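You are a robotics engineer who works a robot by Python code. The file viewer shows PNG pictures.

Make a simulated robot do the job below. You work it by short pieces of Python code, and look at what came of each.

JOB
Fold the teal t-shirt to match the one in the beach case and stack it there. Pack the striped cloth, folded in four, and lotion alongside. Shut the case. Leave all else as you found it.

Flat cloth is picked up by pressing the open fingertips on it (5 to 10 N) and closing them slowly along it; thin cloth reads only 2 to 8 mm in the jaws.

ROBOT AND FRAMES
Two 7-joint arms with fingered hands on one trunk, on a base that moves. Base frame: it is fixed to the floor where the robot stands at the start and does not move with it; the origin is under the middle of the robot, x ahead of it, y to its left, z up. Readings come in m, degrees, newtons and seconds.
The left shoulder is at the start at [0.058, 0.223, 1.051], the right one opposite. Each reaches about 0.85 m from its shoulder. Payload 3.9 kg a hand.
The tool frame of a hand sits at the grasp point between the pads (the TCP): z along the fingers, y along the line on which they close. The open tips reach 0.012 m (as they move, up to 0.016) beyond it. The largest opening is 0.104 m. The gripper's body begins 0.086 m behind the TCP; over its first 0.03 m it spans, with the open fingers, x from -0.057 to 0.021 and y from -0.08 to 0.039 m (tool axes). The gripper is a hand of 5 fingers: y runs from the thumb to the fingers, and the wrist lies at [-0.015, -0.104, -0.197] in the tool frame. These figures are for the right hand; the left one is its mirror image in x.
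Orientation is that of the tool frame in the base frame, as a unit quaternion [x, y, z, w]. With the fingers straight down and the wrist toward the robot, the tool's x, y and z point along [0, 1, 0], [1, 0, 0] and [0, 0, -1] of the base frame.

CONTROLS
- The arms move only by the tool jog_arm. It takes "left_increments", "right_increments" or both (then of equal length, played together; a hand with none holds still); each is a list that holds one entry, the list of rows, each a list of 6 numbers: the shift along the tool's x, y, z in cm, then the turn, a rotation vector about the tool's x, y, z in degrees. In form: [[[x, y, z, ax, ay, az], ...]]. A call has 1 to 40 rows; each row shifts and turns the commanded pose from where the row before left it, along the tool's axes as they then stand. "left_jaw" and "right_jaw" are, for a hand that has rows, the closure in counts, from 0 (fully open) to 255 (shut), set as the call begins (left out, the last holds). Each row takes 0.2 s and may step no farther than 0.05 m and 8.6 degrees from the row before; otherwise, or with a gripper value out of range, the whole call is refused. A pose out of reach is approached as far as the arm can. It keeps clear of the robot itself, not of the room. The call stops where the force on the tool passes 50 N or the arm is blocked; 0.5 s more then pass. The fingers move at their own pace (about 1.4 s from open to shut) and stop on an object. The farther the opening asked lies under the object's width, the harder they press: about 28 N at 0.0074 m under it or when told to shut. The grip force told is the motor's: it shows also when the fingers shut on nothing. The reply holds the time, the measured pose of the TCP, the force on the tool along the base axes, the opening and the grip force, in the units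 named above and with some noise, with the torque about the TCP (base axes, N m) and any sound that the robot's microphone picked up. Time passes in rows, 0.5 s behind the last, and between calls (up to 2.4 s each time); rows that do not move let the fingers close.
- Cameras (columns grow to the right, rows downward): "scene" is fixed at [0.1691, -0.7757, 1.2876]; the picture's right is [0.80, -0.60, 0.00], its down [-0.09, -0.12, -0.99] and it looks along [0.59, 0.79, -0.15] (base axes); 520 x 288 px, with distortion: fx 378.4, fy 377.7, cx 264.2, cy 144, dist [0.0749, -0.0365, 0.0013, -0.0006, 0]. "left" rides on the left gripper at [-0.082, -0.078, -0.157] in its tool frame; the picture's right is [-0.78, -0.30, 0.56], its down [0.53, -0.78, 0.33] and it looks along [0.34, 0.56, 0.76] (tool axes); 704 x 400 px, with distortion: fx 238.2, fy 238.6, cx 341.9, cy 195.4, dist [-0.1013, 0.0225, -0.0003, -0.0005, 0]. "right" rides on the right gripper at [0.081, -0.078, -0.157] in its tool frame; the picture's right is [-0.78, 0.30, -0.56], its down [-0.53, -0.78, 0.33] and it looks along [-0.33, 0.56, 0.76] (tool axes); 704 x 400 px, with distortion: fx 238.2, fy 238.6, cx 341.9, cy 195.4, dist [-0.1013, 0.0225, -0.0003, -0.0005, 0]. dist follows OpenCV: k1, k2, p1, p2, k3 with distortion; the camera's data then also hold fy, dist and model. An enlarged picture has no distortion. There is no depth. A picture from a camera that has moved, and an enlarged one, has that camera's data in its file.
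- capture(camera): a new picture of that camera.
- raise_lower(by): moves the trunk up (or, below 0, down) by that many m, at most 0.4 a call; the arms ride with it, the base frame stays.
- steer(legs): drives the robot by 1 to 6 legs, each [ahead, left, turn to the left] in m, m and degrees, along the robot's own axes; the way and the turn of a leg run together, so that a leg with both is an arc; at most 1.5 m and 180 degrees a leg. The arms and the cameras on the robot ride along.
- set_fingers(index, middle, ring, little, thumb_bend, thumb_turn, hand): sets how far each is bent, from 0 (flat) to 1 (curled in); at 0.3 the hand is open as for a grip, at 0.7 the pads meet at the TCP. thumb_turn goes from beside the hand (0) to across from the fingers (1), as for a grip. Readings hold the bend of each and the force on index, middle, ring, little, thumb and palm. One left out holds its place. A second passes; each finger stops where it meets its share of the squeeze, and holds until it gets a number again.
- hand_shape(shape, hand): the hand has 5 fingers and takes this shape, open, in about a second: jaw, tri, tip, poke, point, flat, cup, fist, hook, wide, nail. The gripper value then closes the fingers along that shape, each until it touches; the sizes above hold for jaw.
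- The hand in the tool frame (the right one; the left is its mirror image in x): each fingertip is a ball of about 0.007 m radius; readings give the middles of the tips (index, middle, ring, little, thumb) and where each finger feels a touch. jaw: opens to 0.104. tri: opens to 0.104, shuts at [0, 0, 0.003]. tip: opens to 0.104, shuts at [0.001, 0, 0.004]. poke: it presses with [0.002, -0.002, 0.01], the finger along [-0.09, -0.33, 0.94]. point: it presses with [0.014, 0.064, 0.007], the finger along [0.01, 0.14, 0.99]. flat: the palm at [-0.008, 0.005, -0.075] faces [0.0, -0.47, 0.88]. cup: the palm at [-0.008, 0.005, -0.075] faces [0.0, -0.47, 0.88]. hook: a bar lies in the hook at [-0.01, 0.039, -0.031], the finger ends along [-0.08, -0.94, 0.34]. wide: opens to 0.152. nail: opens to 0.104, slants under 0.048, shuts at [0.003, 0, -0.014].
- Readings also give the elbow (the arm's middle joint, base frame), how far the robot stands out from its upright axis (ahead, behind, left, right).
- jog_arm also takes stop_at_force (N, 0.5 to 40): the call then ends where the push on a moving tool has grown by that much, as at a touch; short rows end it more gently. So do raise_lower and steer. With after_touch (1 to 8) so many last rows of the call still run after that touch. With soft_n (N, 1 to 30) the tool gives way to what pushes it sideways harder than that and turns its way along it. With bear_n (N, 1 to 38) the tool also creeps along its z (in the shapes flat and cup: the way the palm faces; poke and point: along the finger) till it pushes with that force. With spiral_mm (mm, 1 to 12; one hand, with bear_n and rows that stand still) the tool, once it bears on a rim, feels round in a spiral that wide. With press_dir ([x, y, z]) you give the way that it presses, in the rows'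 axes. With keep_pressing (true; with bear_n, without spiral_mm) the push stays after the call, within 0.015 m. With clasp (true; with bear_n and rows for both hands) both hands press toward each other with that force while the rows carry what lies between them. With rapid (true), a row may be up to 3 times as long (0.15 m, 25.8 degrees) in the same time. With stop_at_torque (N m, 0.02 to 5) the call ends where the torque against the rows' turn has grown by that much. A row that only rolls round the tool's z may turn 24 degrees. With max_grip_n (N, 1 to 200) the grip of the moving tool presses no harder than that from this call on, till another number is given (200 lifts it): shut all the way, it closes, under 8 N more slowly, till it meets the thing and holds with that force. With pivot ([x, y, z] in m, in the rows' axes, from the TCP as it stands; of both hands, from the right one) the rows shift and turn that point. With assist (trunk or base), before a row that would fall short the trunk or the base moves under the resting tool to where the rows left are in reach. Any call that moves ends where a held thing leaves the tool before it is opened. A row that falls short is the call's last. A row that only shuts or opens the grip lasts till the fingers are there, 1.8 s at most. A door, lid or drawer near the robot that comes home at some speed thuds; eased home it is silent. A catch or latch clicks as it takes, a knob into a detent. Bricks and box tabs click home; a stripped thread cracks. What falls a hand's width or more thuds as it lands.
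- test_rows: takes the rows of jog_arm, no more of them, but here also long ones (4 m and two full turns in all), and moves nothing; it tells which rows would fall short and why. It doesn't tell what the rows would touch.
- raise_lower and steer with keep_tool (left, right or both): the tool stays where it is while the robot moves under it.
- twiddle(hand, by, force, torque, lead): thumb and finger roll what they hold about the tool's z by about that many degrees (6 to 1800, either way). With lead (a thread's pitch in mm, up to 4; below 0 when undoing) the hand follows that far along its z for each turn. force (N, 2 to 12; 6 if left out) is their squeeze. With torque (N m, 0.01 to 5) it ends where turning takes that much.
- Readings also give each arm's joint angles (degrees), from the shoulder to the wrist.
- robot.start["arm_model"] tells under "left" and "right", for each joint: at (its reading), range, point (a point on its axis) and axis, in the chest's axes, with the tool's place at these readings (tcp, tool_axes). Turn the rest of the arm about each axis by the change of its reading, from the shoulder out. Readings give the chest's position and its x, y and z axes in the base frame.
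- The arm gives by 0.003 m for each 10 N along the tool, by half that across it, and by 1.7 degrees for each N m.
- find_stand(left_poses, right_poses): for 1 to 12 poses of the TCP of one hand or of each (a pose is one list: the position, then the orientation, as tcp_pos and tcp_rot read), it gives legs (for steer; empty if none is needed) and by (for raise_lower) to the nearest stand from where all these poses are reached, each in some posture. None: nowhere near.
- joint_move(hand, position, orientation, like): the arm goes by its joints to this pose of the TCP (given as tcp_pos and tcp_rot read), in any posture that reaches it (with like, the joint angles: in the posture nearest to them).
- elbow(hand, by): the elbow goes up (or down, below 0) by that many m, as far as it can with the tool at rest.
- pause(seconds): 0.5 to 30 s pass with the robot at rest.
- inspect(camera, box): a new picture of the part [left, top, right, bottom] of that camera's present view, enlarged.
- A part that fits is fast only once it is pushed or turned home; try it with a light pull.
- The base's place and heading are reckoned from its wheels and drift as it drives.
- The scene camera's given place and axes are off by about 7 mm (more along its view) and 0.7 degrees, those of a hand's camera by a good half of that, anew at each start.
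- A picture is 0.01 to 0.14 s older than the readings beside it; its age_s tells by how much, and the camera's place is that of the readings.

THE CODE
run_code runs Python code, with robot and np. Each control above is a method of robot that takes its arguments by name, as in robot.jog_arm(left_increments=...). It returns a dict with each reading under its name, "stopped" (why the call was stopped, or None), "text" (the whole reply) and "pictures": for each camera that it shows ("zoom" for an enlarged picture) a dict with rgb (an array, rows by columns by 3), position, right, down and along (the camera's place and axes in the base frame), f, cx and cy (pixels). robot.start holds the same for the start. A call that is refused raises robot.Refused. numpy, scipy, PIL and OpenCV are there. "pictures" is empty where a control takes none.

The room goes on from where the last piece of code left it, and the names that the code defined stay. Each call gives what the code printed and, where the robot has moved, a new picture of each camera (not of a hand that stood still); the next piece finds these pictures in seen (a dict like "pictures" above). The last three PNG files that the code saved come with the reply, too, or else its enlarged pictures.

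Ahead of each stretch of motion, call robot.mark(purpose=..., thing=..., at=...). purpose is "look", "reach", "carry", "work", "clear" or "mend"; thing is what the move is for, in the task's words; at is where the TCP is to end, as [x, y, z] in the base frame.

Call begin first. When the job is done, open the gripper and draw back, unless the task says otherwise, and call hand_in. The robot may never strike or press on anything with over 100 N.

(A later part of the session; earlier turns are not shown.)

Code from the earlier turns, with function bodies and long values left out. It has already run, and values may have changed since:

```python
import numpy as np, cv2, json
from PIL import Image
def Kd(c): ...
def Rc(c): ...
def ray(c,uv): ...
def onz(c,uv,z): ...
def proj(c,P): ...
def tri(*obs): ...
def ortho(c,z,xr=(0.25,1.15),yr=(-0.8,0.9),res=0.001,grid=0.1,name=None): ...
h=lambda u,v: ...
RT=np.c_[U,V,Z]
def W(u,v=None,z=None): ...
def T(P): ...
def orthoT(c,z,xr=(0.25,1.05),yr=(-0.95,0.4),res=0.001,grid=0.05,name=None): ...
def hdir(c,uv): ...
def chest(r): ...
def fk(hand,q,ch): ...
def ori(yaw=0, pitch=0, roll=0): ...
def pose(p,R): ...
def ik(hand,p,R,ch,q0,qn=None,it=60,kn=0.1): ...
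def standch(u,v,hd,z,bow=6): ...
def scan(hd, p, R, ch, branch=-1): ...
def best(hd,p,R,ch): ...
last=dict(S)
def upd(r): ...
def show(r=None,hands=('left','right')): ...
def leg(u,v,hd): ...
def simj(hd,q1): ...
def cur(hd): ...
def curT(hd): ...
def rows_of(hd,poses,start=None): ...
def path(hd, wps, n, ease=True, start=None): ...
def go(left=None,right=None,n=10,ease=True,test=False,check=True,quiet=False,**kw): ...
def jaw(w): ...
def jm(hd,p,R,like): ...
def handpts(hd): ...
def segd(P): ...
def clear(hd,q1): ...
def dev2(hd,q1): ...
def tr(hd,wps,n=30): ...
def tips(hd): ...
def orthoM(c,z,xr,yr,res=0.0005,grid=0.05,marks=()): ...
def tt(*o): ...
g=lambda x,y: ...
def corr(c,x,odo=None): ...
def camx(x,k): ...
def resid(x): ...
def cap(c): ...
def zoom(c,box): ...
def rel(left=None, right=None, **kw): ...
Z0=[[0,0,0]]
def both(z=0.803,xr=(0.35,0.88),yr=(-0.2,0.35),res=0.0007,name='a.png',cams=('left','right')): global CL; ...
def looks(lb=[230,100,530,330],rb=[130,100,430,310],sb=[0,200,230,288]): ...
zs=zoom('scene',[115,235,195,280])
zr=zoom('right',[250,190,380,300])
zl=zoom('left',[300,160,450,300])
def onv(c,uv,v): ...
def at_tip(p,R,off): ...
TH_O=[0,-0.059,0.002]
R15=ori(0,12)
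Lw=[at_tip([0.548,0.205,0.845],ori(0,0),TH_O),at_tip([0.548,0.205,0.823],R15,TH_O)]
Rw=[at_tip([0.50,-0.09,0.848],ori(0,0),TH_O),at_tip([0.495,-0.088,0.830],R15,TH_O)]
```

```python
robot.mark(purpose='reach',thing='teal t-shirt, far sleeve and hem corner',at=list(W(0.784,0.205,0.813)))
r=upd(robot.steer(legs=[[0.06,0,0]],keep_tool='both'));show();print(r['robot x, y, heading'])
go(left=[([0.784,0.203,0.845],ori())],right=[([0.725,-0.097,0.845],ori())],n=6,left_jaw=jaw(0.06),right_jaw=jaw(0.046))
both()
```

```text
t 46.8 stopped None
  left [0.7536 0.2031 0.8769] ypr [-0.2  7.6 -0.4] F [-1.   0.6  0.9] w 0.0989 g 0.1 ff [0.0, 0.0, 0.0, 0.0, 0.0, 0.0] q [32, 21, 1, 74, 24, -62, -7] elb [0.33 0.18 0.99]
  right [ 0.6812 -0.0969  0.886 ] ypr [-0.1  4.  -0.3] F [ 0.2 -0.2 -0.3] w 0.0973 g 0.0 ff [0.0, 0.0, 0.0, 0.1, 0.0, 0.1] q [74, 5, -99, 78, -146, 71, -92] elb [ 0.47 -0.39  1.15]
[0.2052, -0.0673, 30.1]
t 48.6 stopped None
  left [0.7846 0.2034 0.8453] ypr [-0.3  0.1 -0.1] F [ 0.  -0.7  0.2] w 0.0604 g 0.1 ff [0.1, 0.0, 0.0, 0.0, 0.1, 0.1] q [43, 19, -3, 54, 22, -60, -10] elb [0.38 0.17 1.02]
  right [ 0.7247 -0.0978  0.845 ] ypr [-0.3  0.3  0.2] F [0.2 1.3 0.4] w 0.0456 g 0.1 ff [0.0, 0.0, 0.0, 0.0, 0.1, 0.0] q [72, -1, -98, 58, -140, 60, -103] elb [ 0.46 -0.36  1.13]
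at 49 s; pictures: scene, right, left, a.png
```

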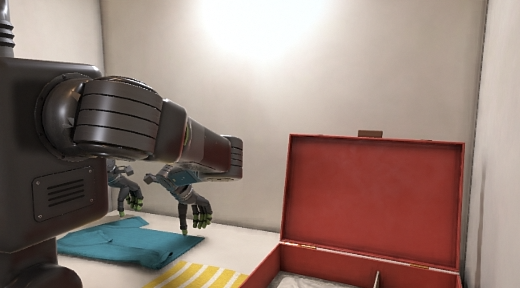

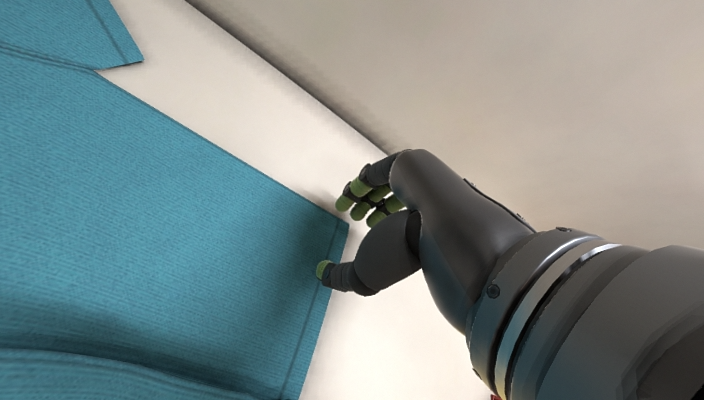

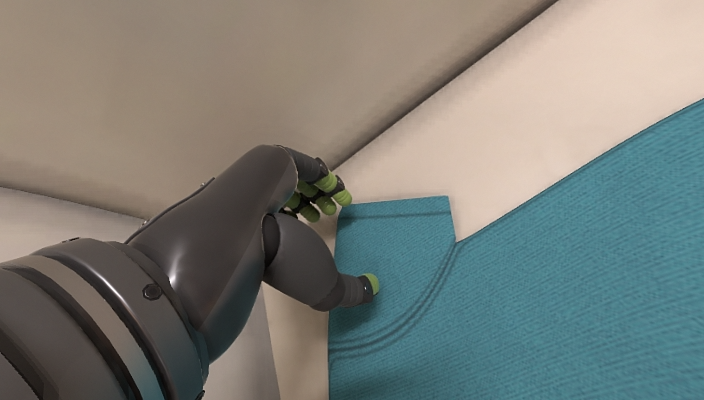

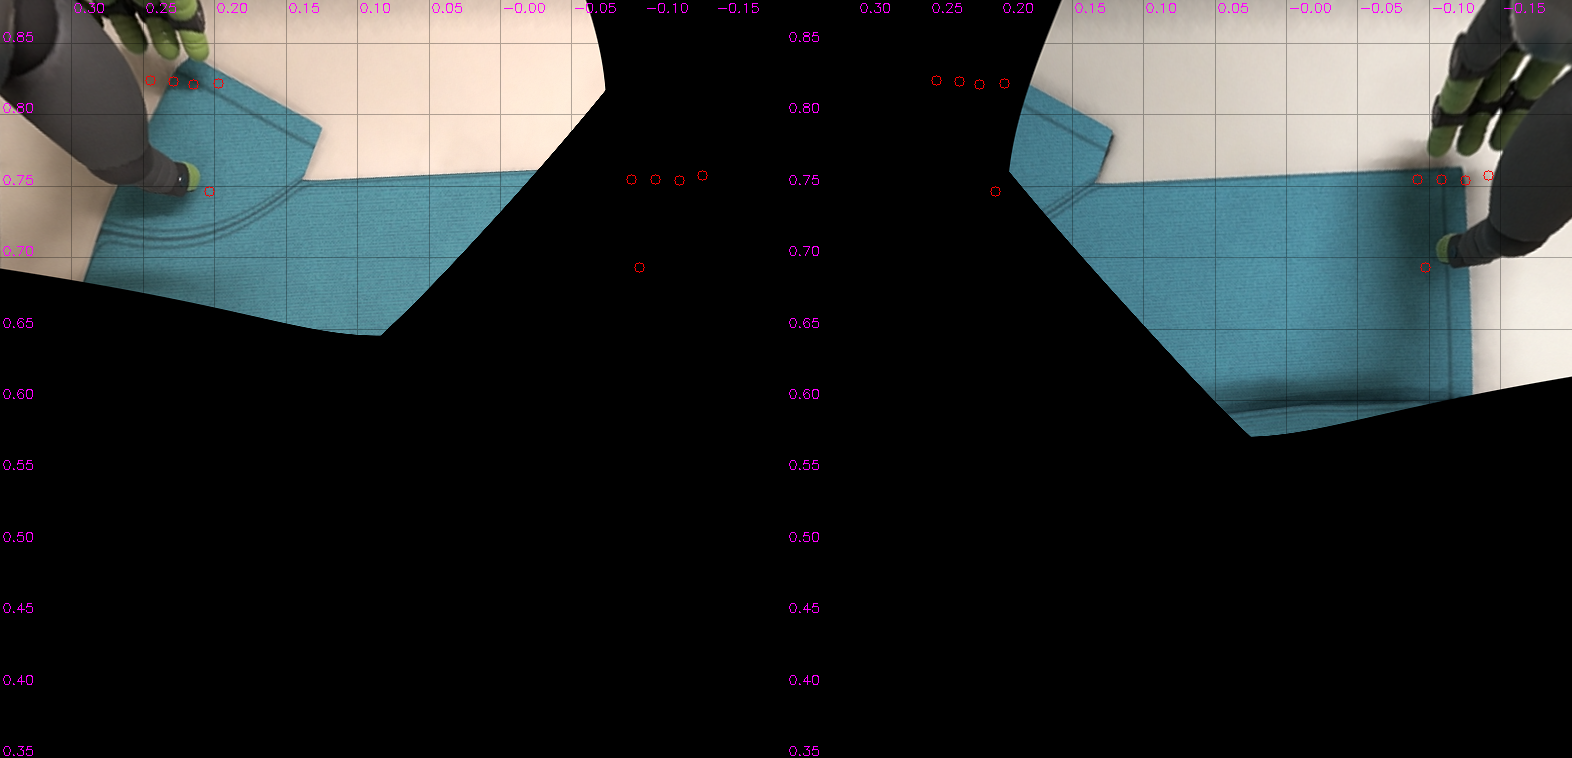

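```python
go(left=[([0.784,0.203,0.824],ori())],right=[([0.728,-0.096,0.823],ori())],n=3)
rel(left=Z0*6,right=Z0*6,bear_n=6)
robot.mark(purpose='work',thing='teal t-shirt, pinch up the far side',at=list(W(0.756,0.203,0.813)))
rel(left=[[-0.008,0,0]],right=[[-0.007,0,0]],left_jaw=jaw(0.045),right_jaw=jaw(0.034),bear_n=6)
rel(left=[[-0.011,0,0]],right=[[-0.008,0,0]],left_jaw=jaw(0.03),right_jaw=jaw(0.022),bear_n=6)
rel(left=[[-0.008,0,0],[0,0,0],[0,0,0]],right=[[-0.006,0,0],[0,0,0],[0,0,0]],left_jaw=255,right_jaw=255,bear_n=5)
print(last['left_fingertips'],last['right_fingertips'])
both();looks(sb=[30,190,230,288])
```

```text
t 49.6 stopped None
  left [0.7845 0.2018 0.8236] ypr [ 0.3 -0.1  0.2] F [-0.   0.4  0.1] w 0.0604 g 0.2 ff [0.1, 0.0, 0.0, 0.0, 0.1, 0.0] q [43, 18, -3, 50, 22, -57, -11] elb [0.38 0.16 1.02]
  right [ 0.7283 -0.0942  0.8226] ypr [ 0.2 -0.2 -0.1] F [ 0.1 -0.4 -0.5] w 0.0457 g 0.1 ff [0.1, 0.0, 0.0, 0.0, 0.1, 0.0] q [70, -3, -99, 52, -140, 57, -104] elb [ 0.46 -0.35  1.12]
t 51.4 stopped None
  left [0.7864 0.2025 0.8133] ypr [0.1 0.2 0.1] F [-1.3 -0.9  6.8] w 0.0605 g 0.0 ff [0.0, 0.0, 0.0, 0.0, 0.1, 0.0] q [43, 18, -3, 47, 22, -54, -12] elb [0.38 0.16 1.03]
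  right [ 0.7282 -0.0938  0.8137] ypr [ 0.3 -0.1 -0.1] F [-0.6  0.1  3.8] w 0.0475 g 0.1 ff [0.0, 0.0, 0.0, 0.0, 0.0, 0.1] q [68, -4, -99, 49, -141, 55, -104] elb [ 0.45 -0.34  1.12]
t 52.1 stopped None
  left [0.7774 0.2021 0.8136] ypr [0.1 0.2 0.1] F [-0.   0.1  4.9] w 0.0461 g 22.4 ff [0.1, 0.0, 0.1, 0.1, 0.1, 0.0] q [41, 18, -3, 51, 22, -56, -11] elb [0.38 0.16 1.02]
  right [ 0.7193 -0.0947  0.8124] ypr [ 0.2 -0.1 -0.1] F [ 0.3 -1.   2.2] w 0.0357 g 20.6 ff [0.1, 0.0, 0.1, 0.1, 0.0, 0.1] q [68, -4, -100, 52, -141, 56, -103] elb [ 0.46 -0.34  1.11]
t 52.9 stopped None
  left [0.7684 0.203  0.812 ] ypr [0.4 0.3 0.2] F [ 1.9 -0.3  3.8] w 0.0191 g 4.4 ff [0.0, 0.1, 0.0, 0.0, 0.1, 0.0] q [38, 18, -2, 55, 22, -57, -10] elb [0.36 0.16 1.01]
  right [ 0.7128 -0.0947  0.8127] ypr [0.1 0.2 0.1] F [2.3 0.3 6. ] w 0.0149 g 6.0 ff [0.1, 0.0, 0.0, 0.1, 0.1, 0.1] q [68, -2, -100, 55, -143, 57, -101] elb [ 0.45 -0.35  1.11]
t 54.1 stopped None
  left [0.7588 0.2019 0.8126] ypr [0.2 0.4 0.1] F [-1.1 -0.7  6.1] w 0.0059 g 27.8 ff [0.0, 0.0, 0.0, 0.1, 0.0, 0.1] q [36, 19, -2, 58, 22, -58, -9] elb [0.35 0.17 1.  ]
  right [ 0.7075 -0.0954  0.8124] ypr [0.1 0.1 0.1] F [ 0.3 -1.1  6.9] w 0.0057 g 28.0 ff [0.1, 0.0, 0.1, 0.0, 0.1, 0.0] q [68, -2, -100, 57, -143, 58, -100] elb [ 0.46 -0.36  1.11]
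[[-0.0028, 0.01, 0.0034], [0.0099, 0.0067, 0.0024], [0.0269, 0.0048, 0.0007], [0.0425, 0.007, -0.0127], [-0.0006, -0.0023, -0.0004]] [[0.0056, 0.0099, 0.0039], [-0.011, 0.0089, 0.0031], [-0.0287, 0.0049, -0.0002], [-0.0426, 0.0069, -0.0115], [0.0015, -0.0049, 0.0011]]
at 56 s; pictures: scene, right, left, a.png, b.png, c.png
```

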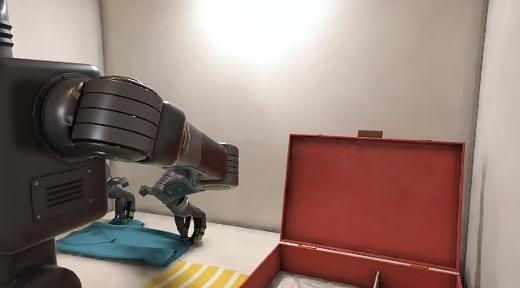

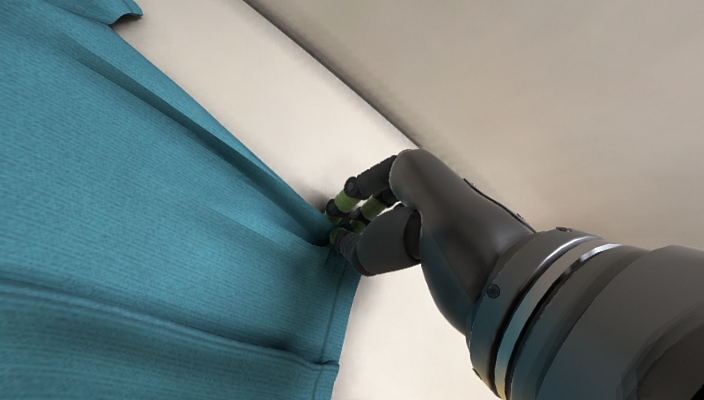

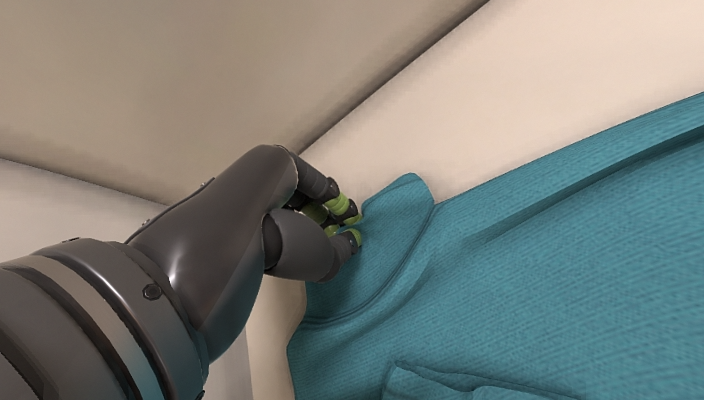

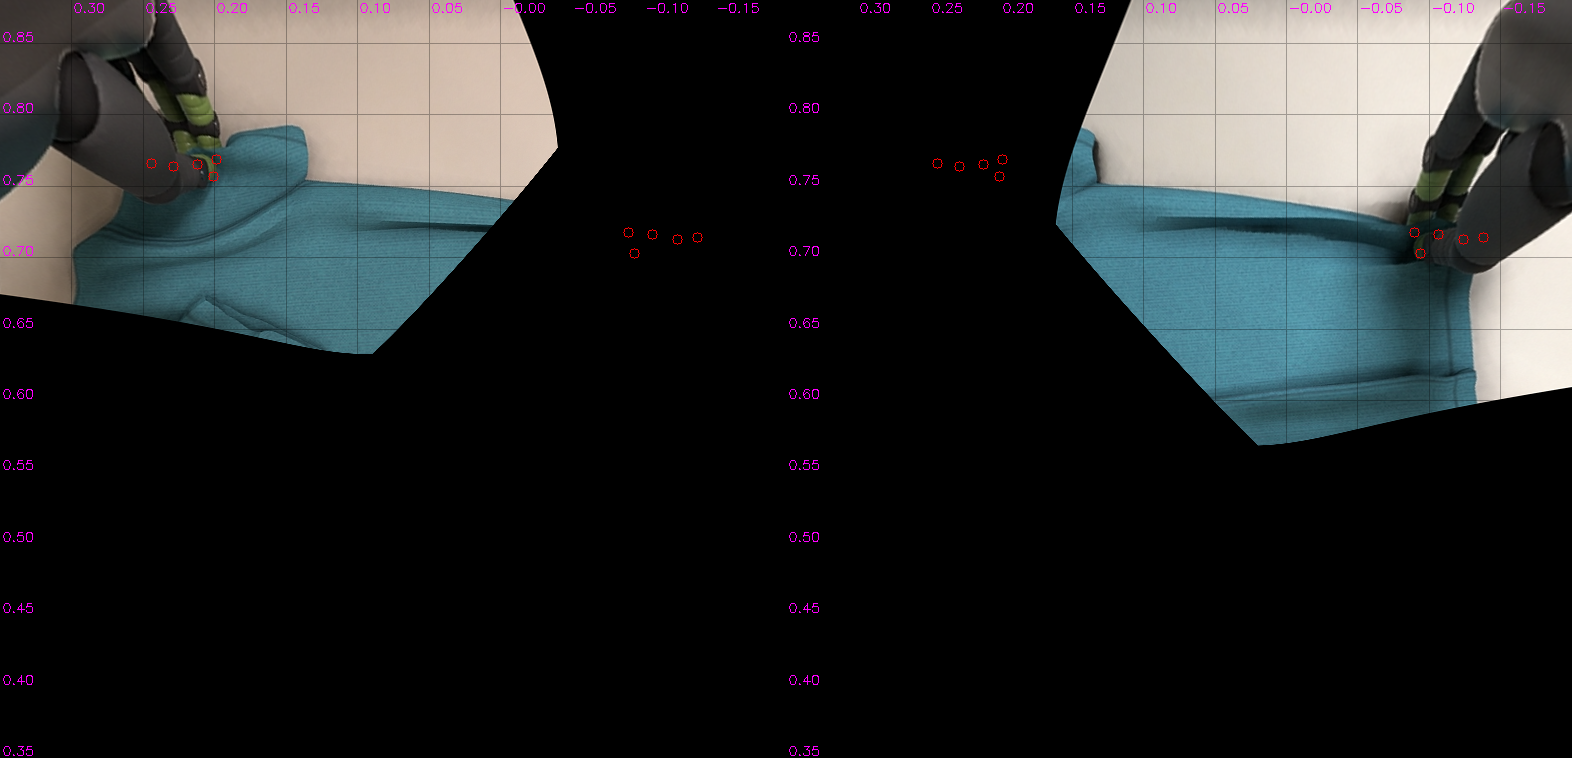

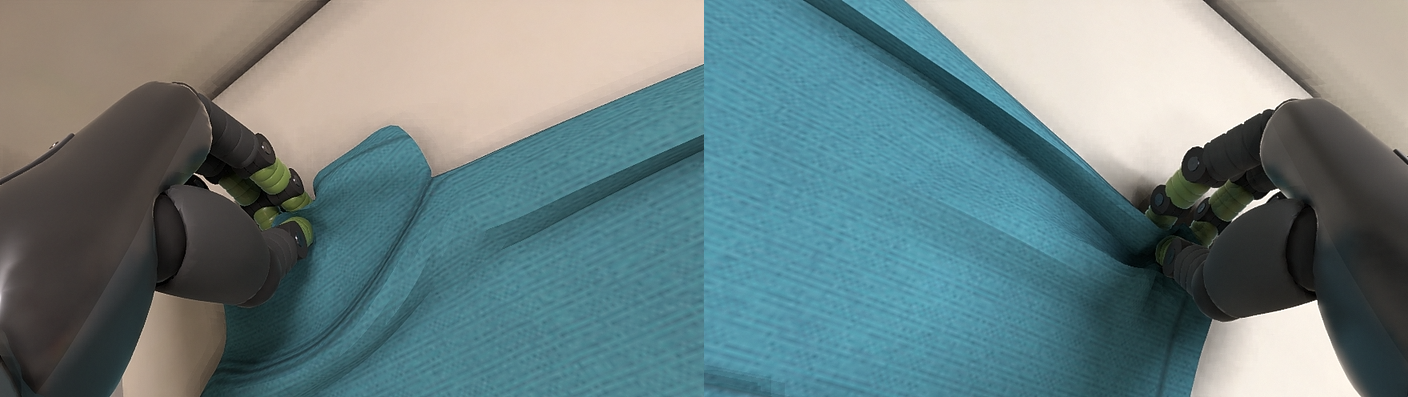

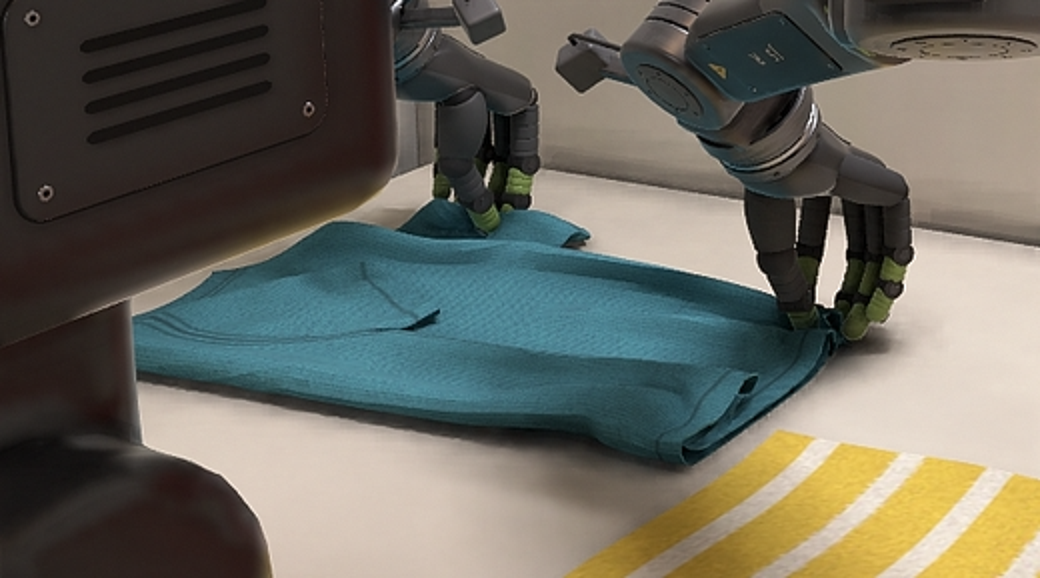

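```python
robot.mark(purpose='work',thing='teal t-shirt, fold the far side in',at=list(W(0.59,0.203,0.84)))
go(left=[([0.757,0.203,0.83],ori()),([0.735,0.203,0.868],ori(0,5)),([0.69,0.203,0.89],ori(0,10))],right=[([0.707,-0.095,0.825],ori()),([0.703,-0.095,0.842],ori(0,4)),([0.694,-0.095,0.85],ori(0,8))],n=9)
both();looks(sb=[30,170,230,288])
```

```text
t 58.2 stopped None
  left [0.6889 0.2038 0.8868] ypr [-0.2  9.8  0.1] F [-0.3 -0.7 -0.5] w 0.0 g 28.3 ff [0.1, 0.0, 0.0, 0.1, 0.1, 0.0] q [18, 23, 5, 94, 25, -67, -4] elb [0.27 0.19 0.96]
  right [ 0.6941 -0.0948  0.8476] ypr [0.1 7.4 0.2] F [ 0.   1.3 -1.1] w 0.0 g 27.9 ff [0.0, 0.1, 0.0, 0.0, 0.0, 0.0] q [71, 3, -102, 72, -152, 66, -89] elb [ 0.46 -0.38  1.13]
at 60 s; pictures: scene, right, left, a.png, b.png, c.png
```

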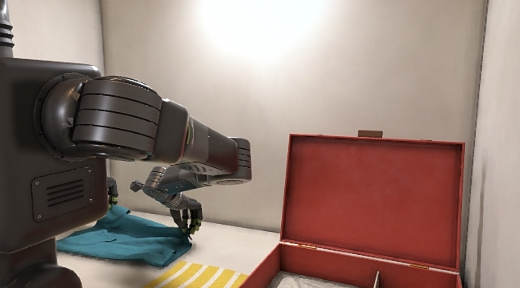

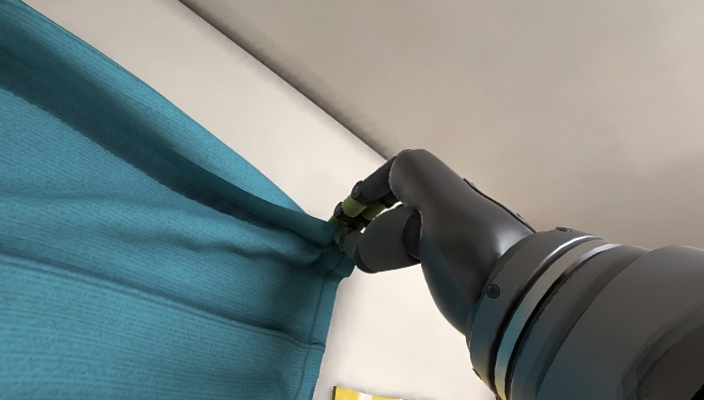

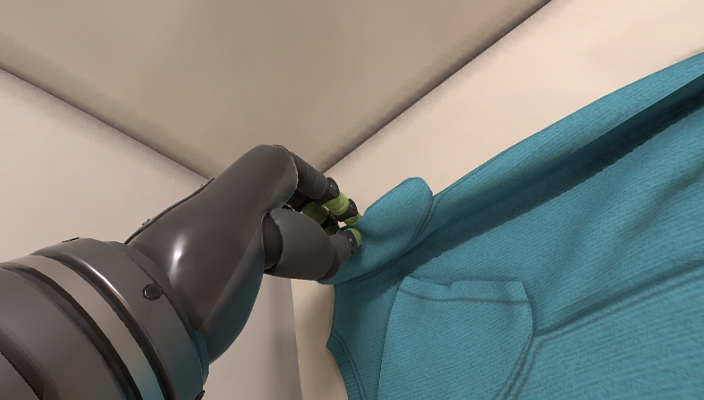

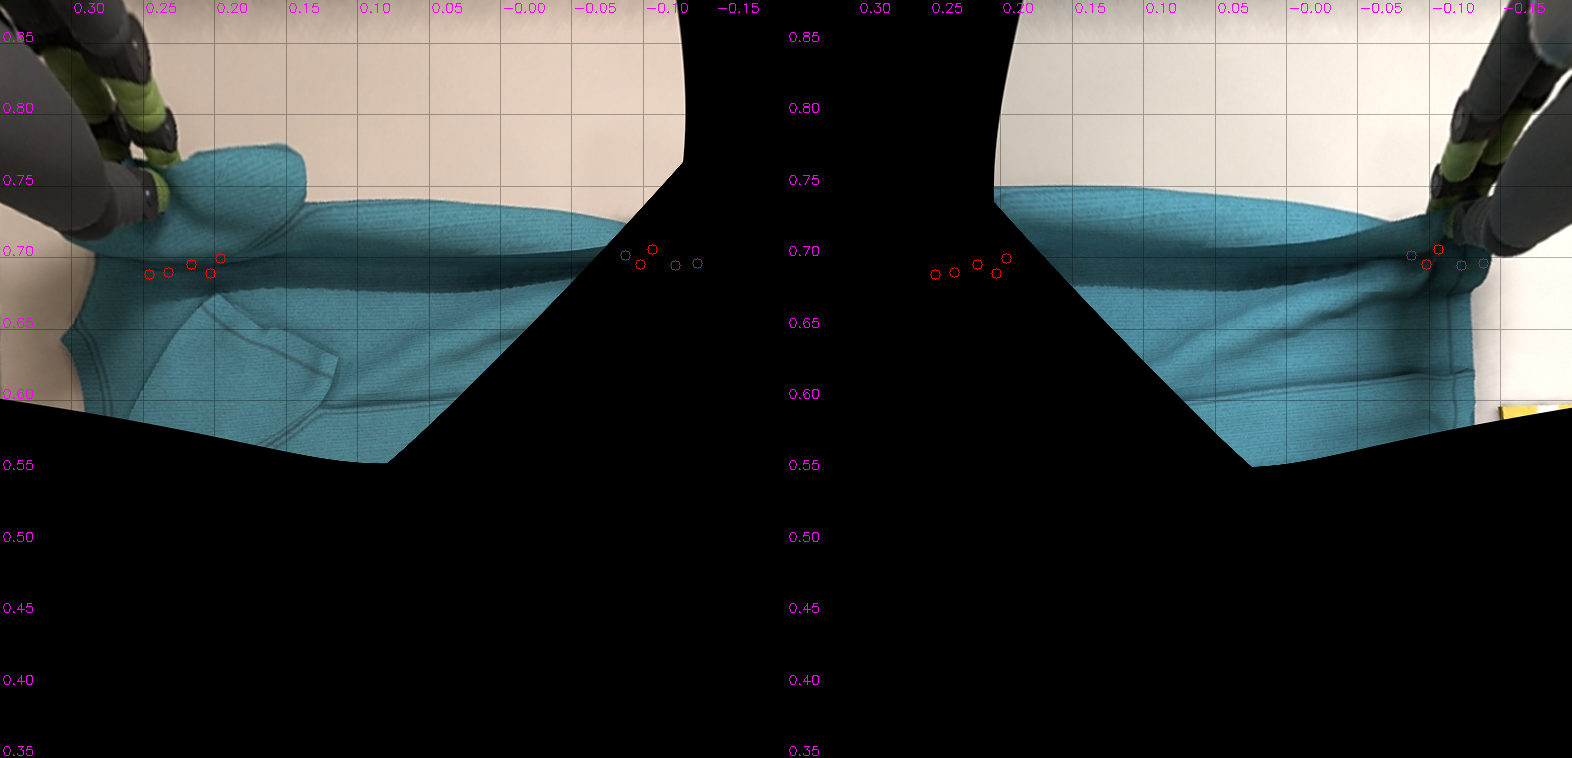

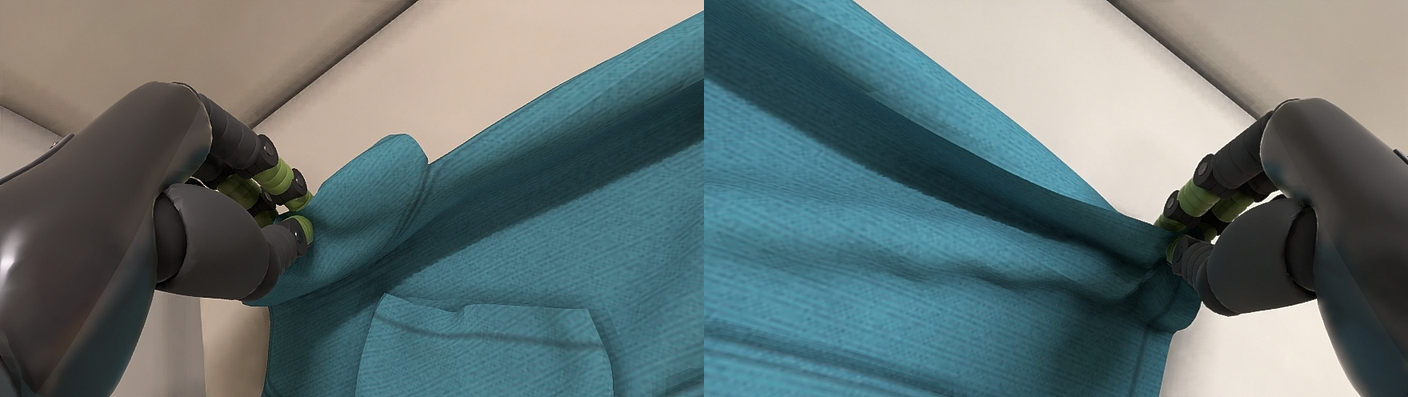

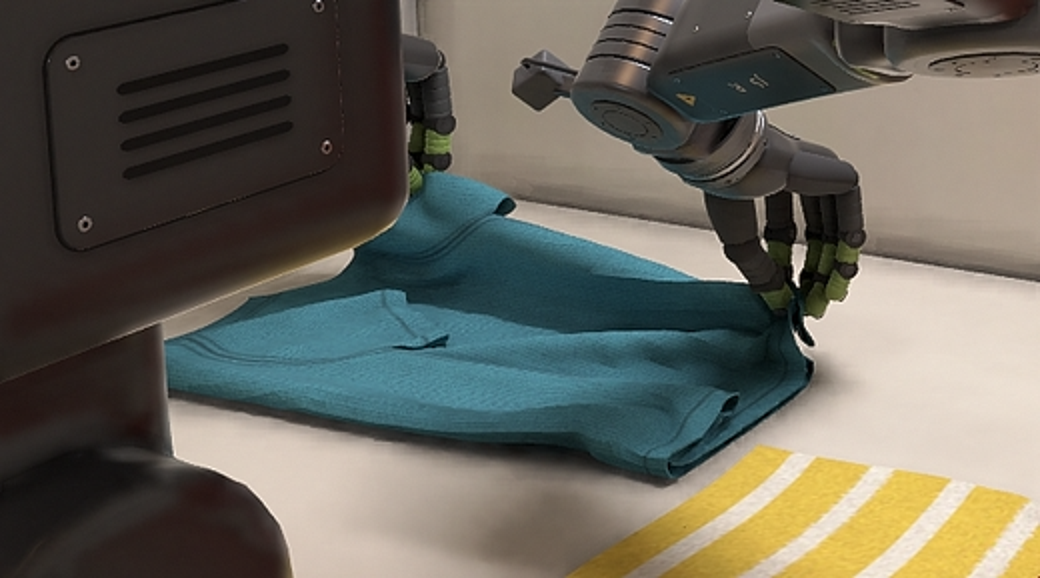

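```python
go(left=[([0.65,0.203,0.893],ori(0,15)),([0.61,0.203,0.872],ori(0,20)),([0.583,0.203,0.842],ori(0,22))],right=[([0.684,-0.095,0.85],ori(0,11)),([0.674,-0.095,0.843],ori(0,13)),([0.668,-0.095,0.832],ori(0,15))],n=8)
both();looks(sb=[30,190,230,288])
```

```text
t 64.8 stopped None
  left [0.5828 0.2036 0.8415] ypr [ 0.4 21.9  0.1] F [ 0.2 -1.2 -0.3] w 0.0 g 27.6 ff [0.0, 0.0, 0.0, 0.1, 0.0, 0.0] q [-11, 20, 15, 110, 29, -44, -8] elb [0.12 0.18 0.94]
  right [ 0.6663 -0.0942  0.8313] ypr [ 0.  15.  -0.2] F [-0.4  1.1 -0.5] w 0.0 g 27.7 ff [0.0, 0.0, 0.1, 0.1, 0.1, 0.1] q [70, 3, -109, 78, -164, 71, -76] elb [ 0.46 -0.38  1.12]
at 65 s; pictures: scene, right, left, a.png, b.png, c.png
```

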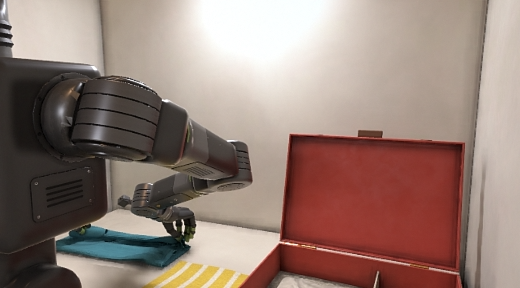

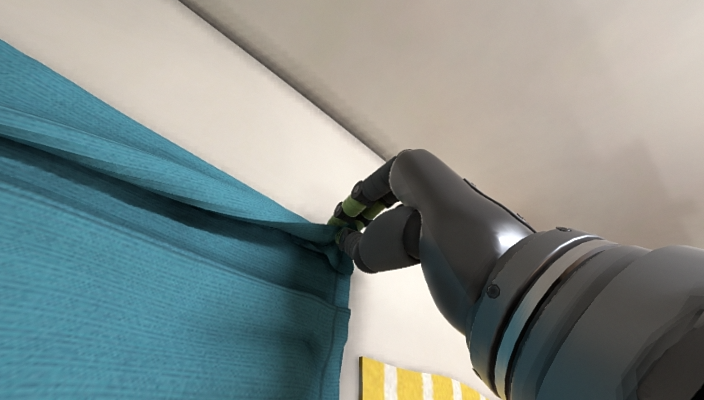

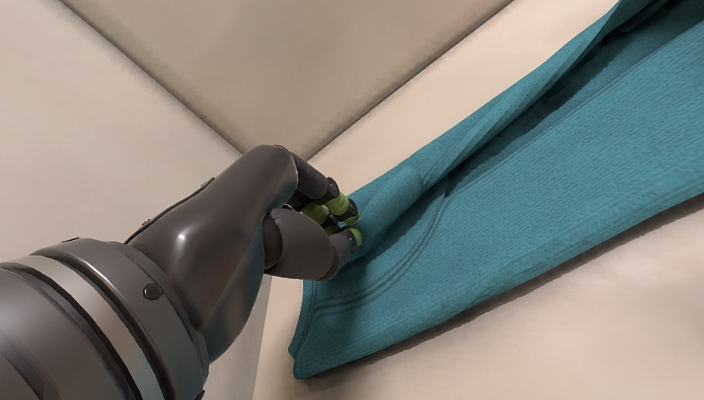

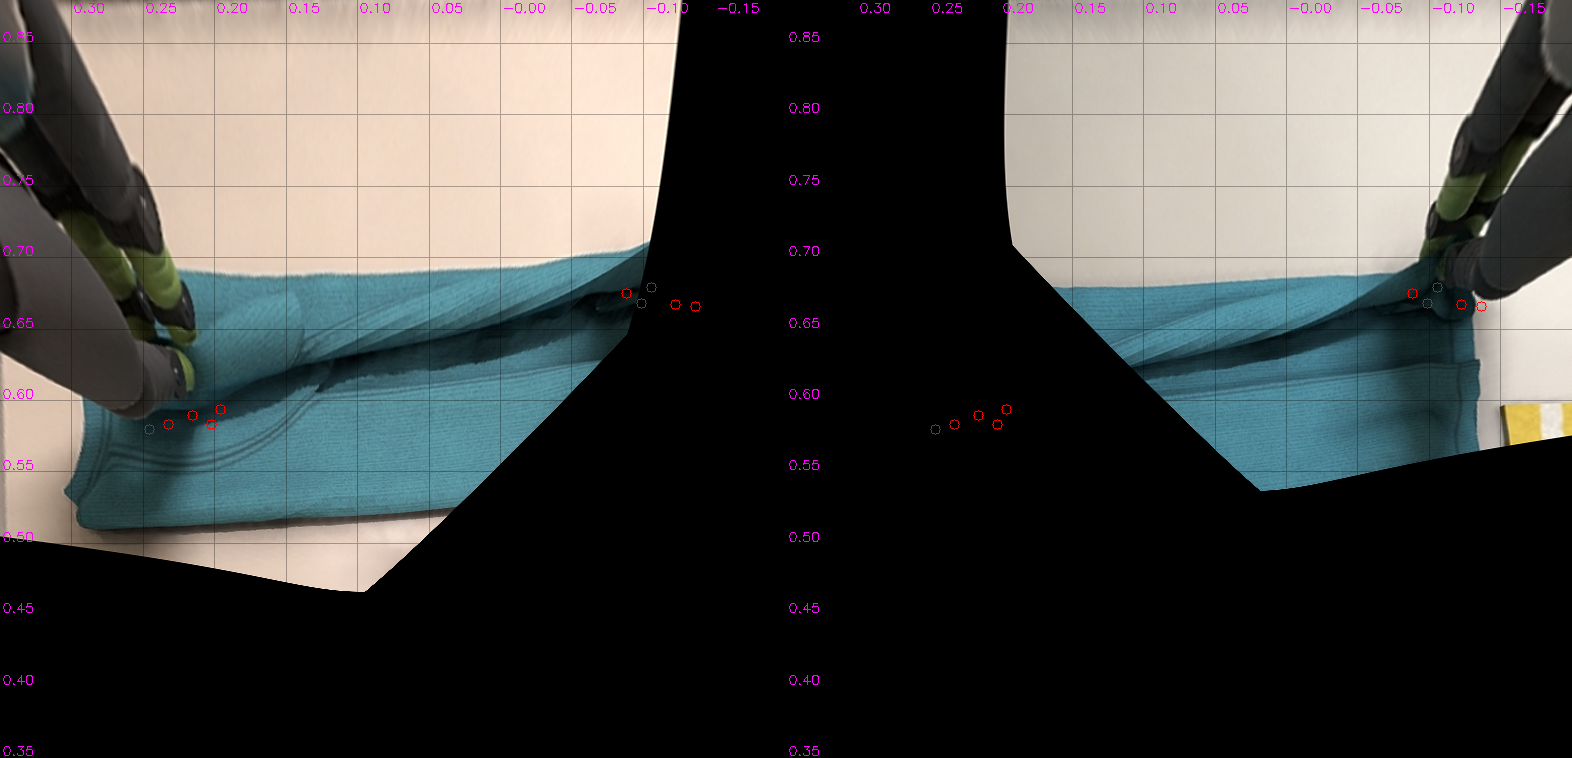

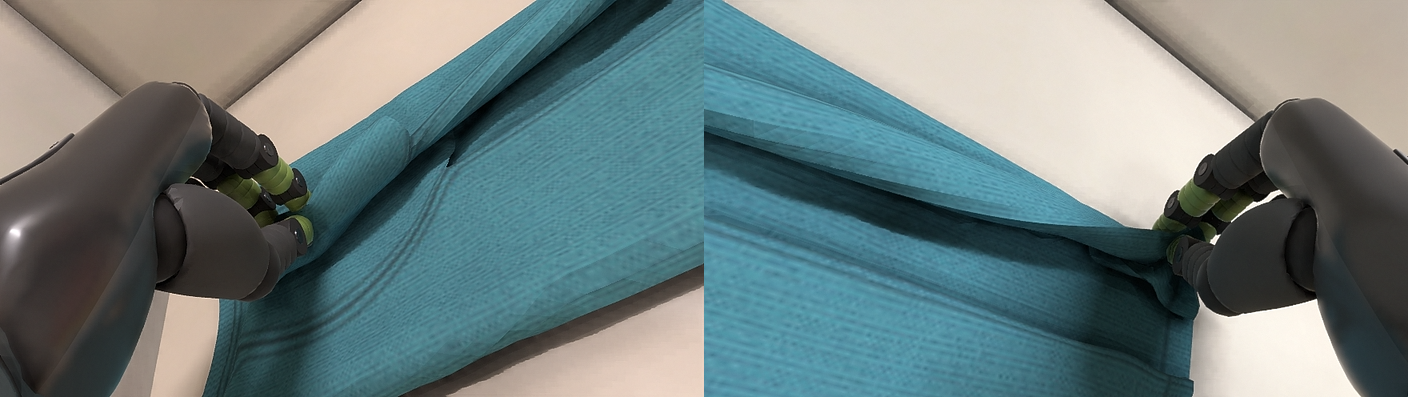

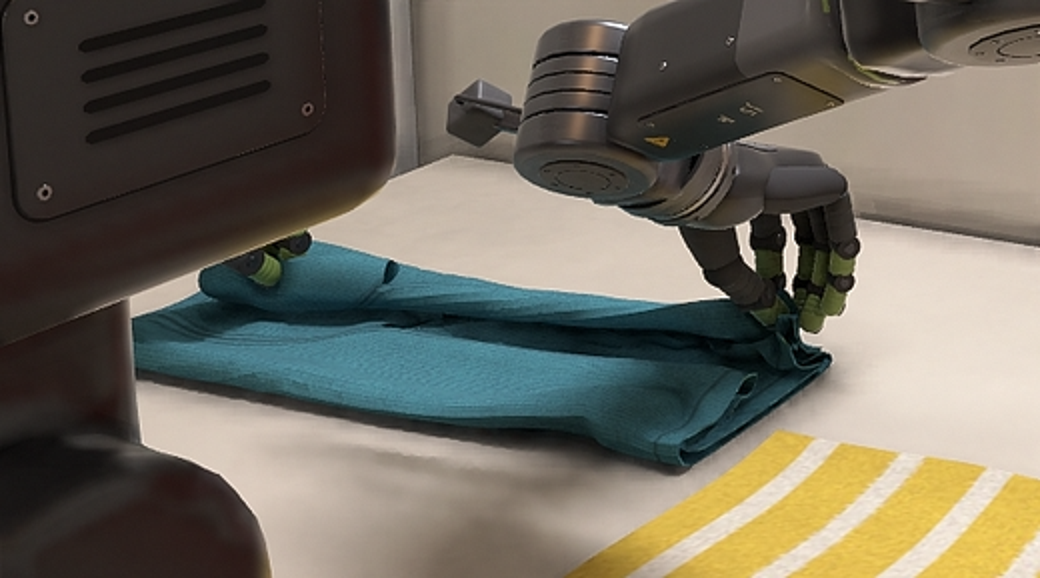

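```python
show()
go(left=[([0.613,0.203,0.84],ori(0,16))],right=[([0.681,-0.095,0.831],ori(0,10))],n=4)
both(z=0.815);looks(sb=[30,190,230,288])
```

```text
t 64.8 stopped None
  left [0.5828 0.2036 0.8415] ypr [ 0.4 21.9  0.1] F [ 0.2 -1.2 -0.3] w 0.0 g 27.6 ff [0.0, 0.0, 0.0, 0.1, 0.0, 0.0] q [-11, 20, 15, 110, 29, -44, -8] elb [0.12 0.18 0.94]
  right [ 0.6663 -0.0942  0.8313] ypr [ 0.  15.  -0.2] F [-0.4  1.1 -0.5] w 0.0 g 27.7 ff [0.0, 0.0, 0.1, 0.1, 0.1, 0.1] q [70, 3, -109, 78, -164, 71, -76] elb [ 0.46 -0.38  1.12]
t 66.1 stopped None
  left [0.6157 0.2035 0.8401] ypr [ 0.1 15.9 -0.1] F [ 0.8 -0.7  0.7] w 0.0 g 28.3 ff [0.1, 0.1, 0.0, 0.1, 0.0, 0.0] q [-2, 21, 11, 105, 27, -53, -6] elb [0.16 0.18 0.94]
  right [ 0.6818 -0.0945  0.8307] ypr [ 0.1 10.  -0.2] F [-0.8  0.9 -0.8] w 0.0 g 27.6 ff [0.1, 0.1, 0.0, 0.0, 0.0, 0.0] q [71, 2, -107, 73, -156, 66, -82] elb [ 0.46 -0.38  1.13]
at 66 s; pictures: scene, right, left, a.png, b.png, c.png
```

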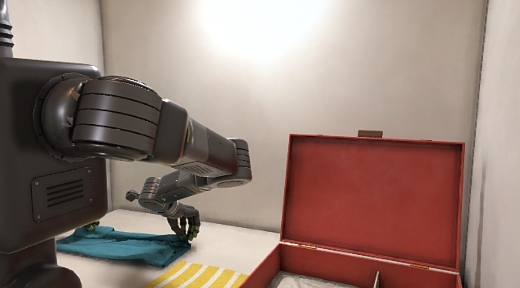

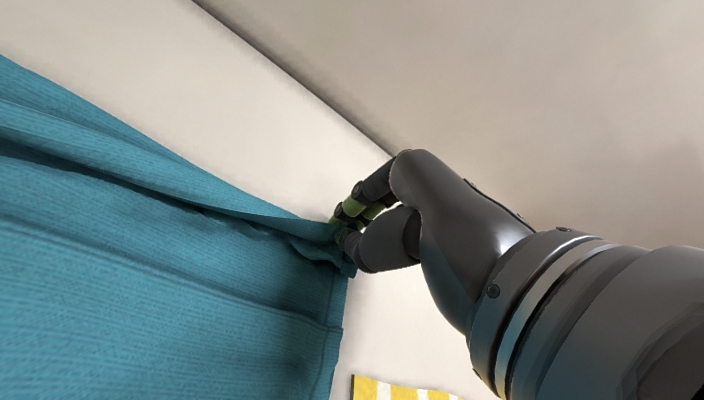

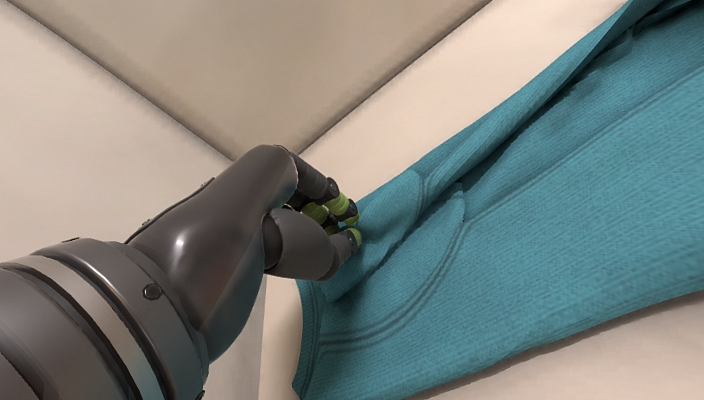

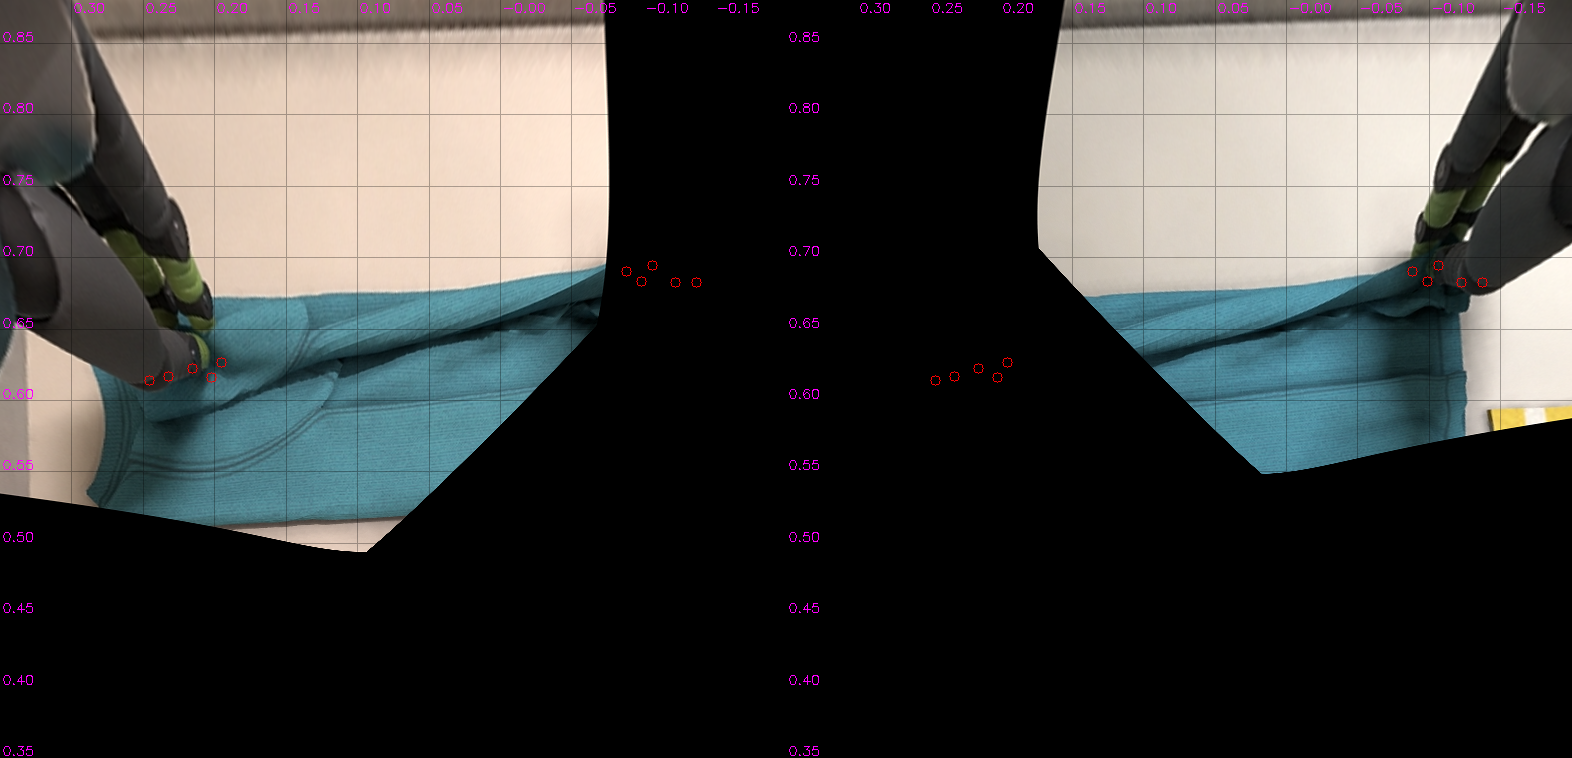

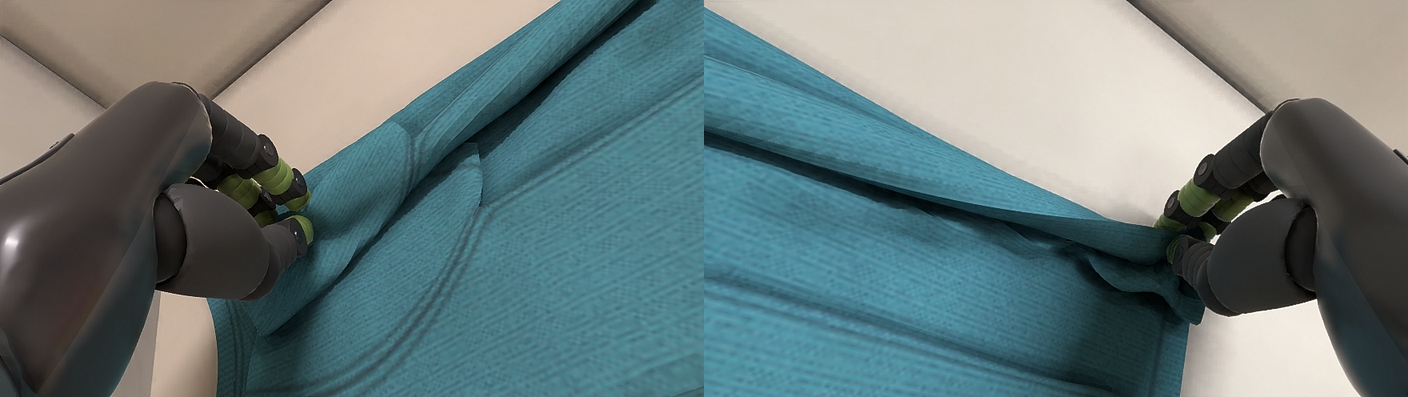

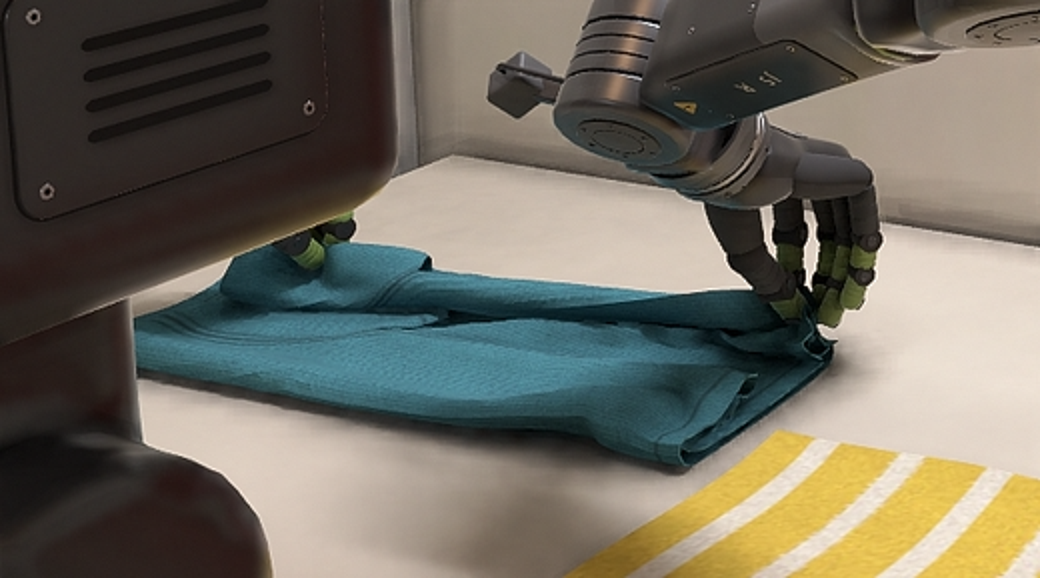

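```python
go(left=[([0.603,0.203,0.852],ori(0,0))],right=[([0.672,-0.093,0.842],ori(0,0))],n=5,left_jaw=jaw(0.06),right_jaw=jaw(0.05))
print(tips('left')[[0,4]],tips('right')[[0,4]])
both(z=0.815);looks(sb=[50,205,210,285])
```

```text
t 67.6 stopped None
  left [0.6025 0.2016 0.8504] ypr [-0.   0.3 -0.1] F [0.1 1.  0.1] w 0.0597 g 0.0 ff [0.1, 0.0, 0.0, 0.1, 0.0, 0.0] q [7, 25, 8, 104, 26, -75, -1] elb [0.21 0.2  0.95]
  right [ 0.6725 -0.0935  0.8417] ypr [-0.2  0.1  0.2] F [0.  0.8 0.6] w 0.05 g 0.0 ff [0.0, 0.1, 0.0, 0.0, 0.1, 0.0] q [73, 3, -103, 72, -142, 66, -91] elb [ 0.47 -0.38  1.14]
[[0.6396 0.1954 0.8468]
 [0.5644 0.2017 0.8473]] [[ 0.7046 -0.0877  0.8382]
 [ 0.6394 -0.0932  0.8393]]
at 68 s; pictures: scene, right, left, a.png, b.png, c.png
```

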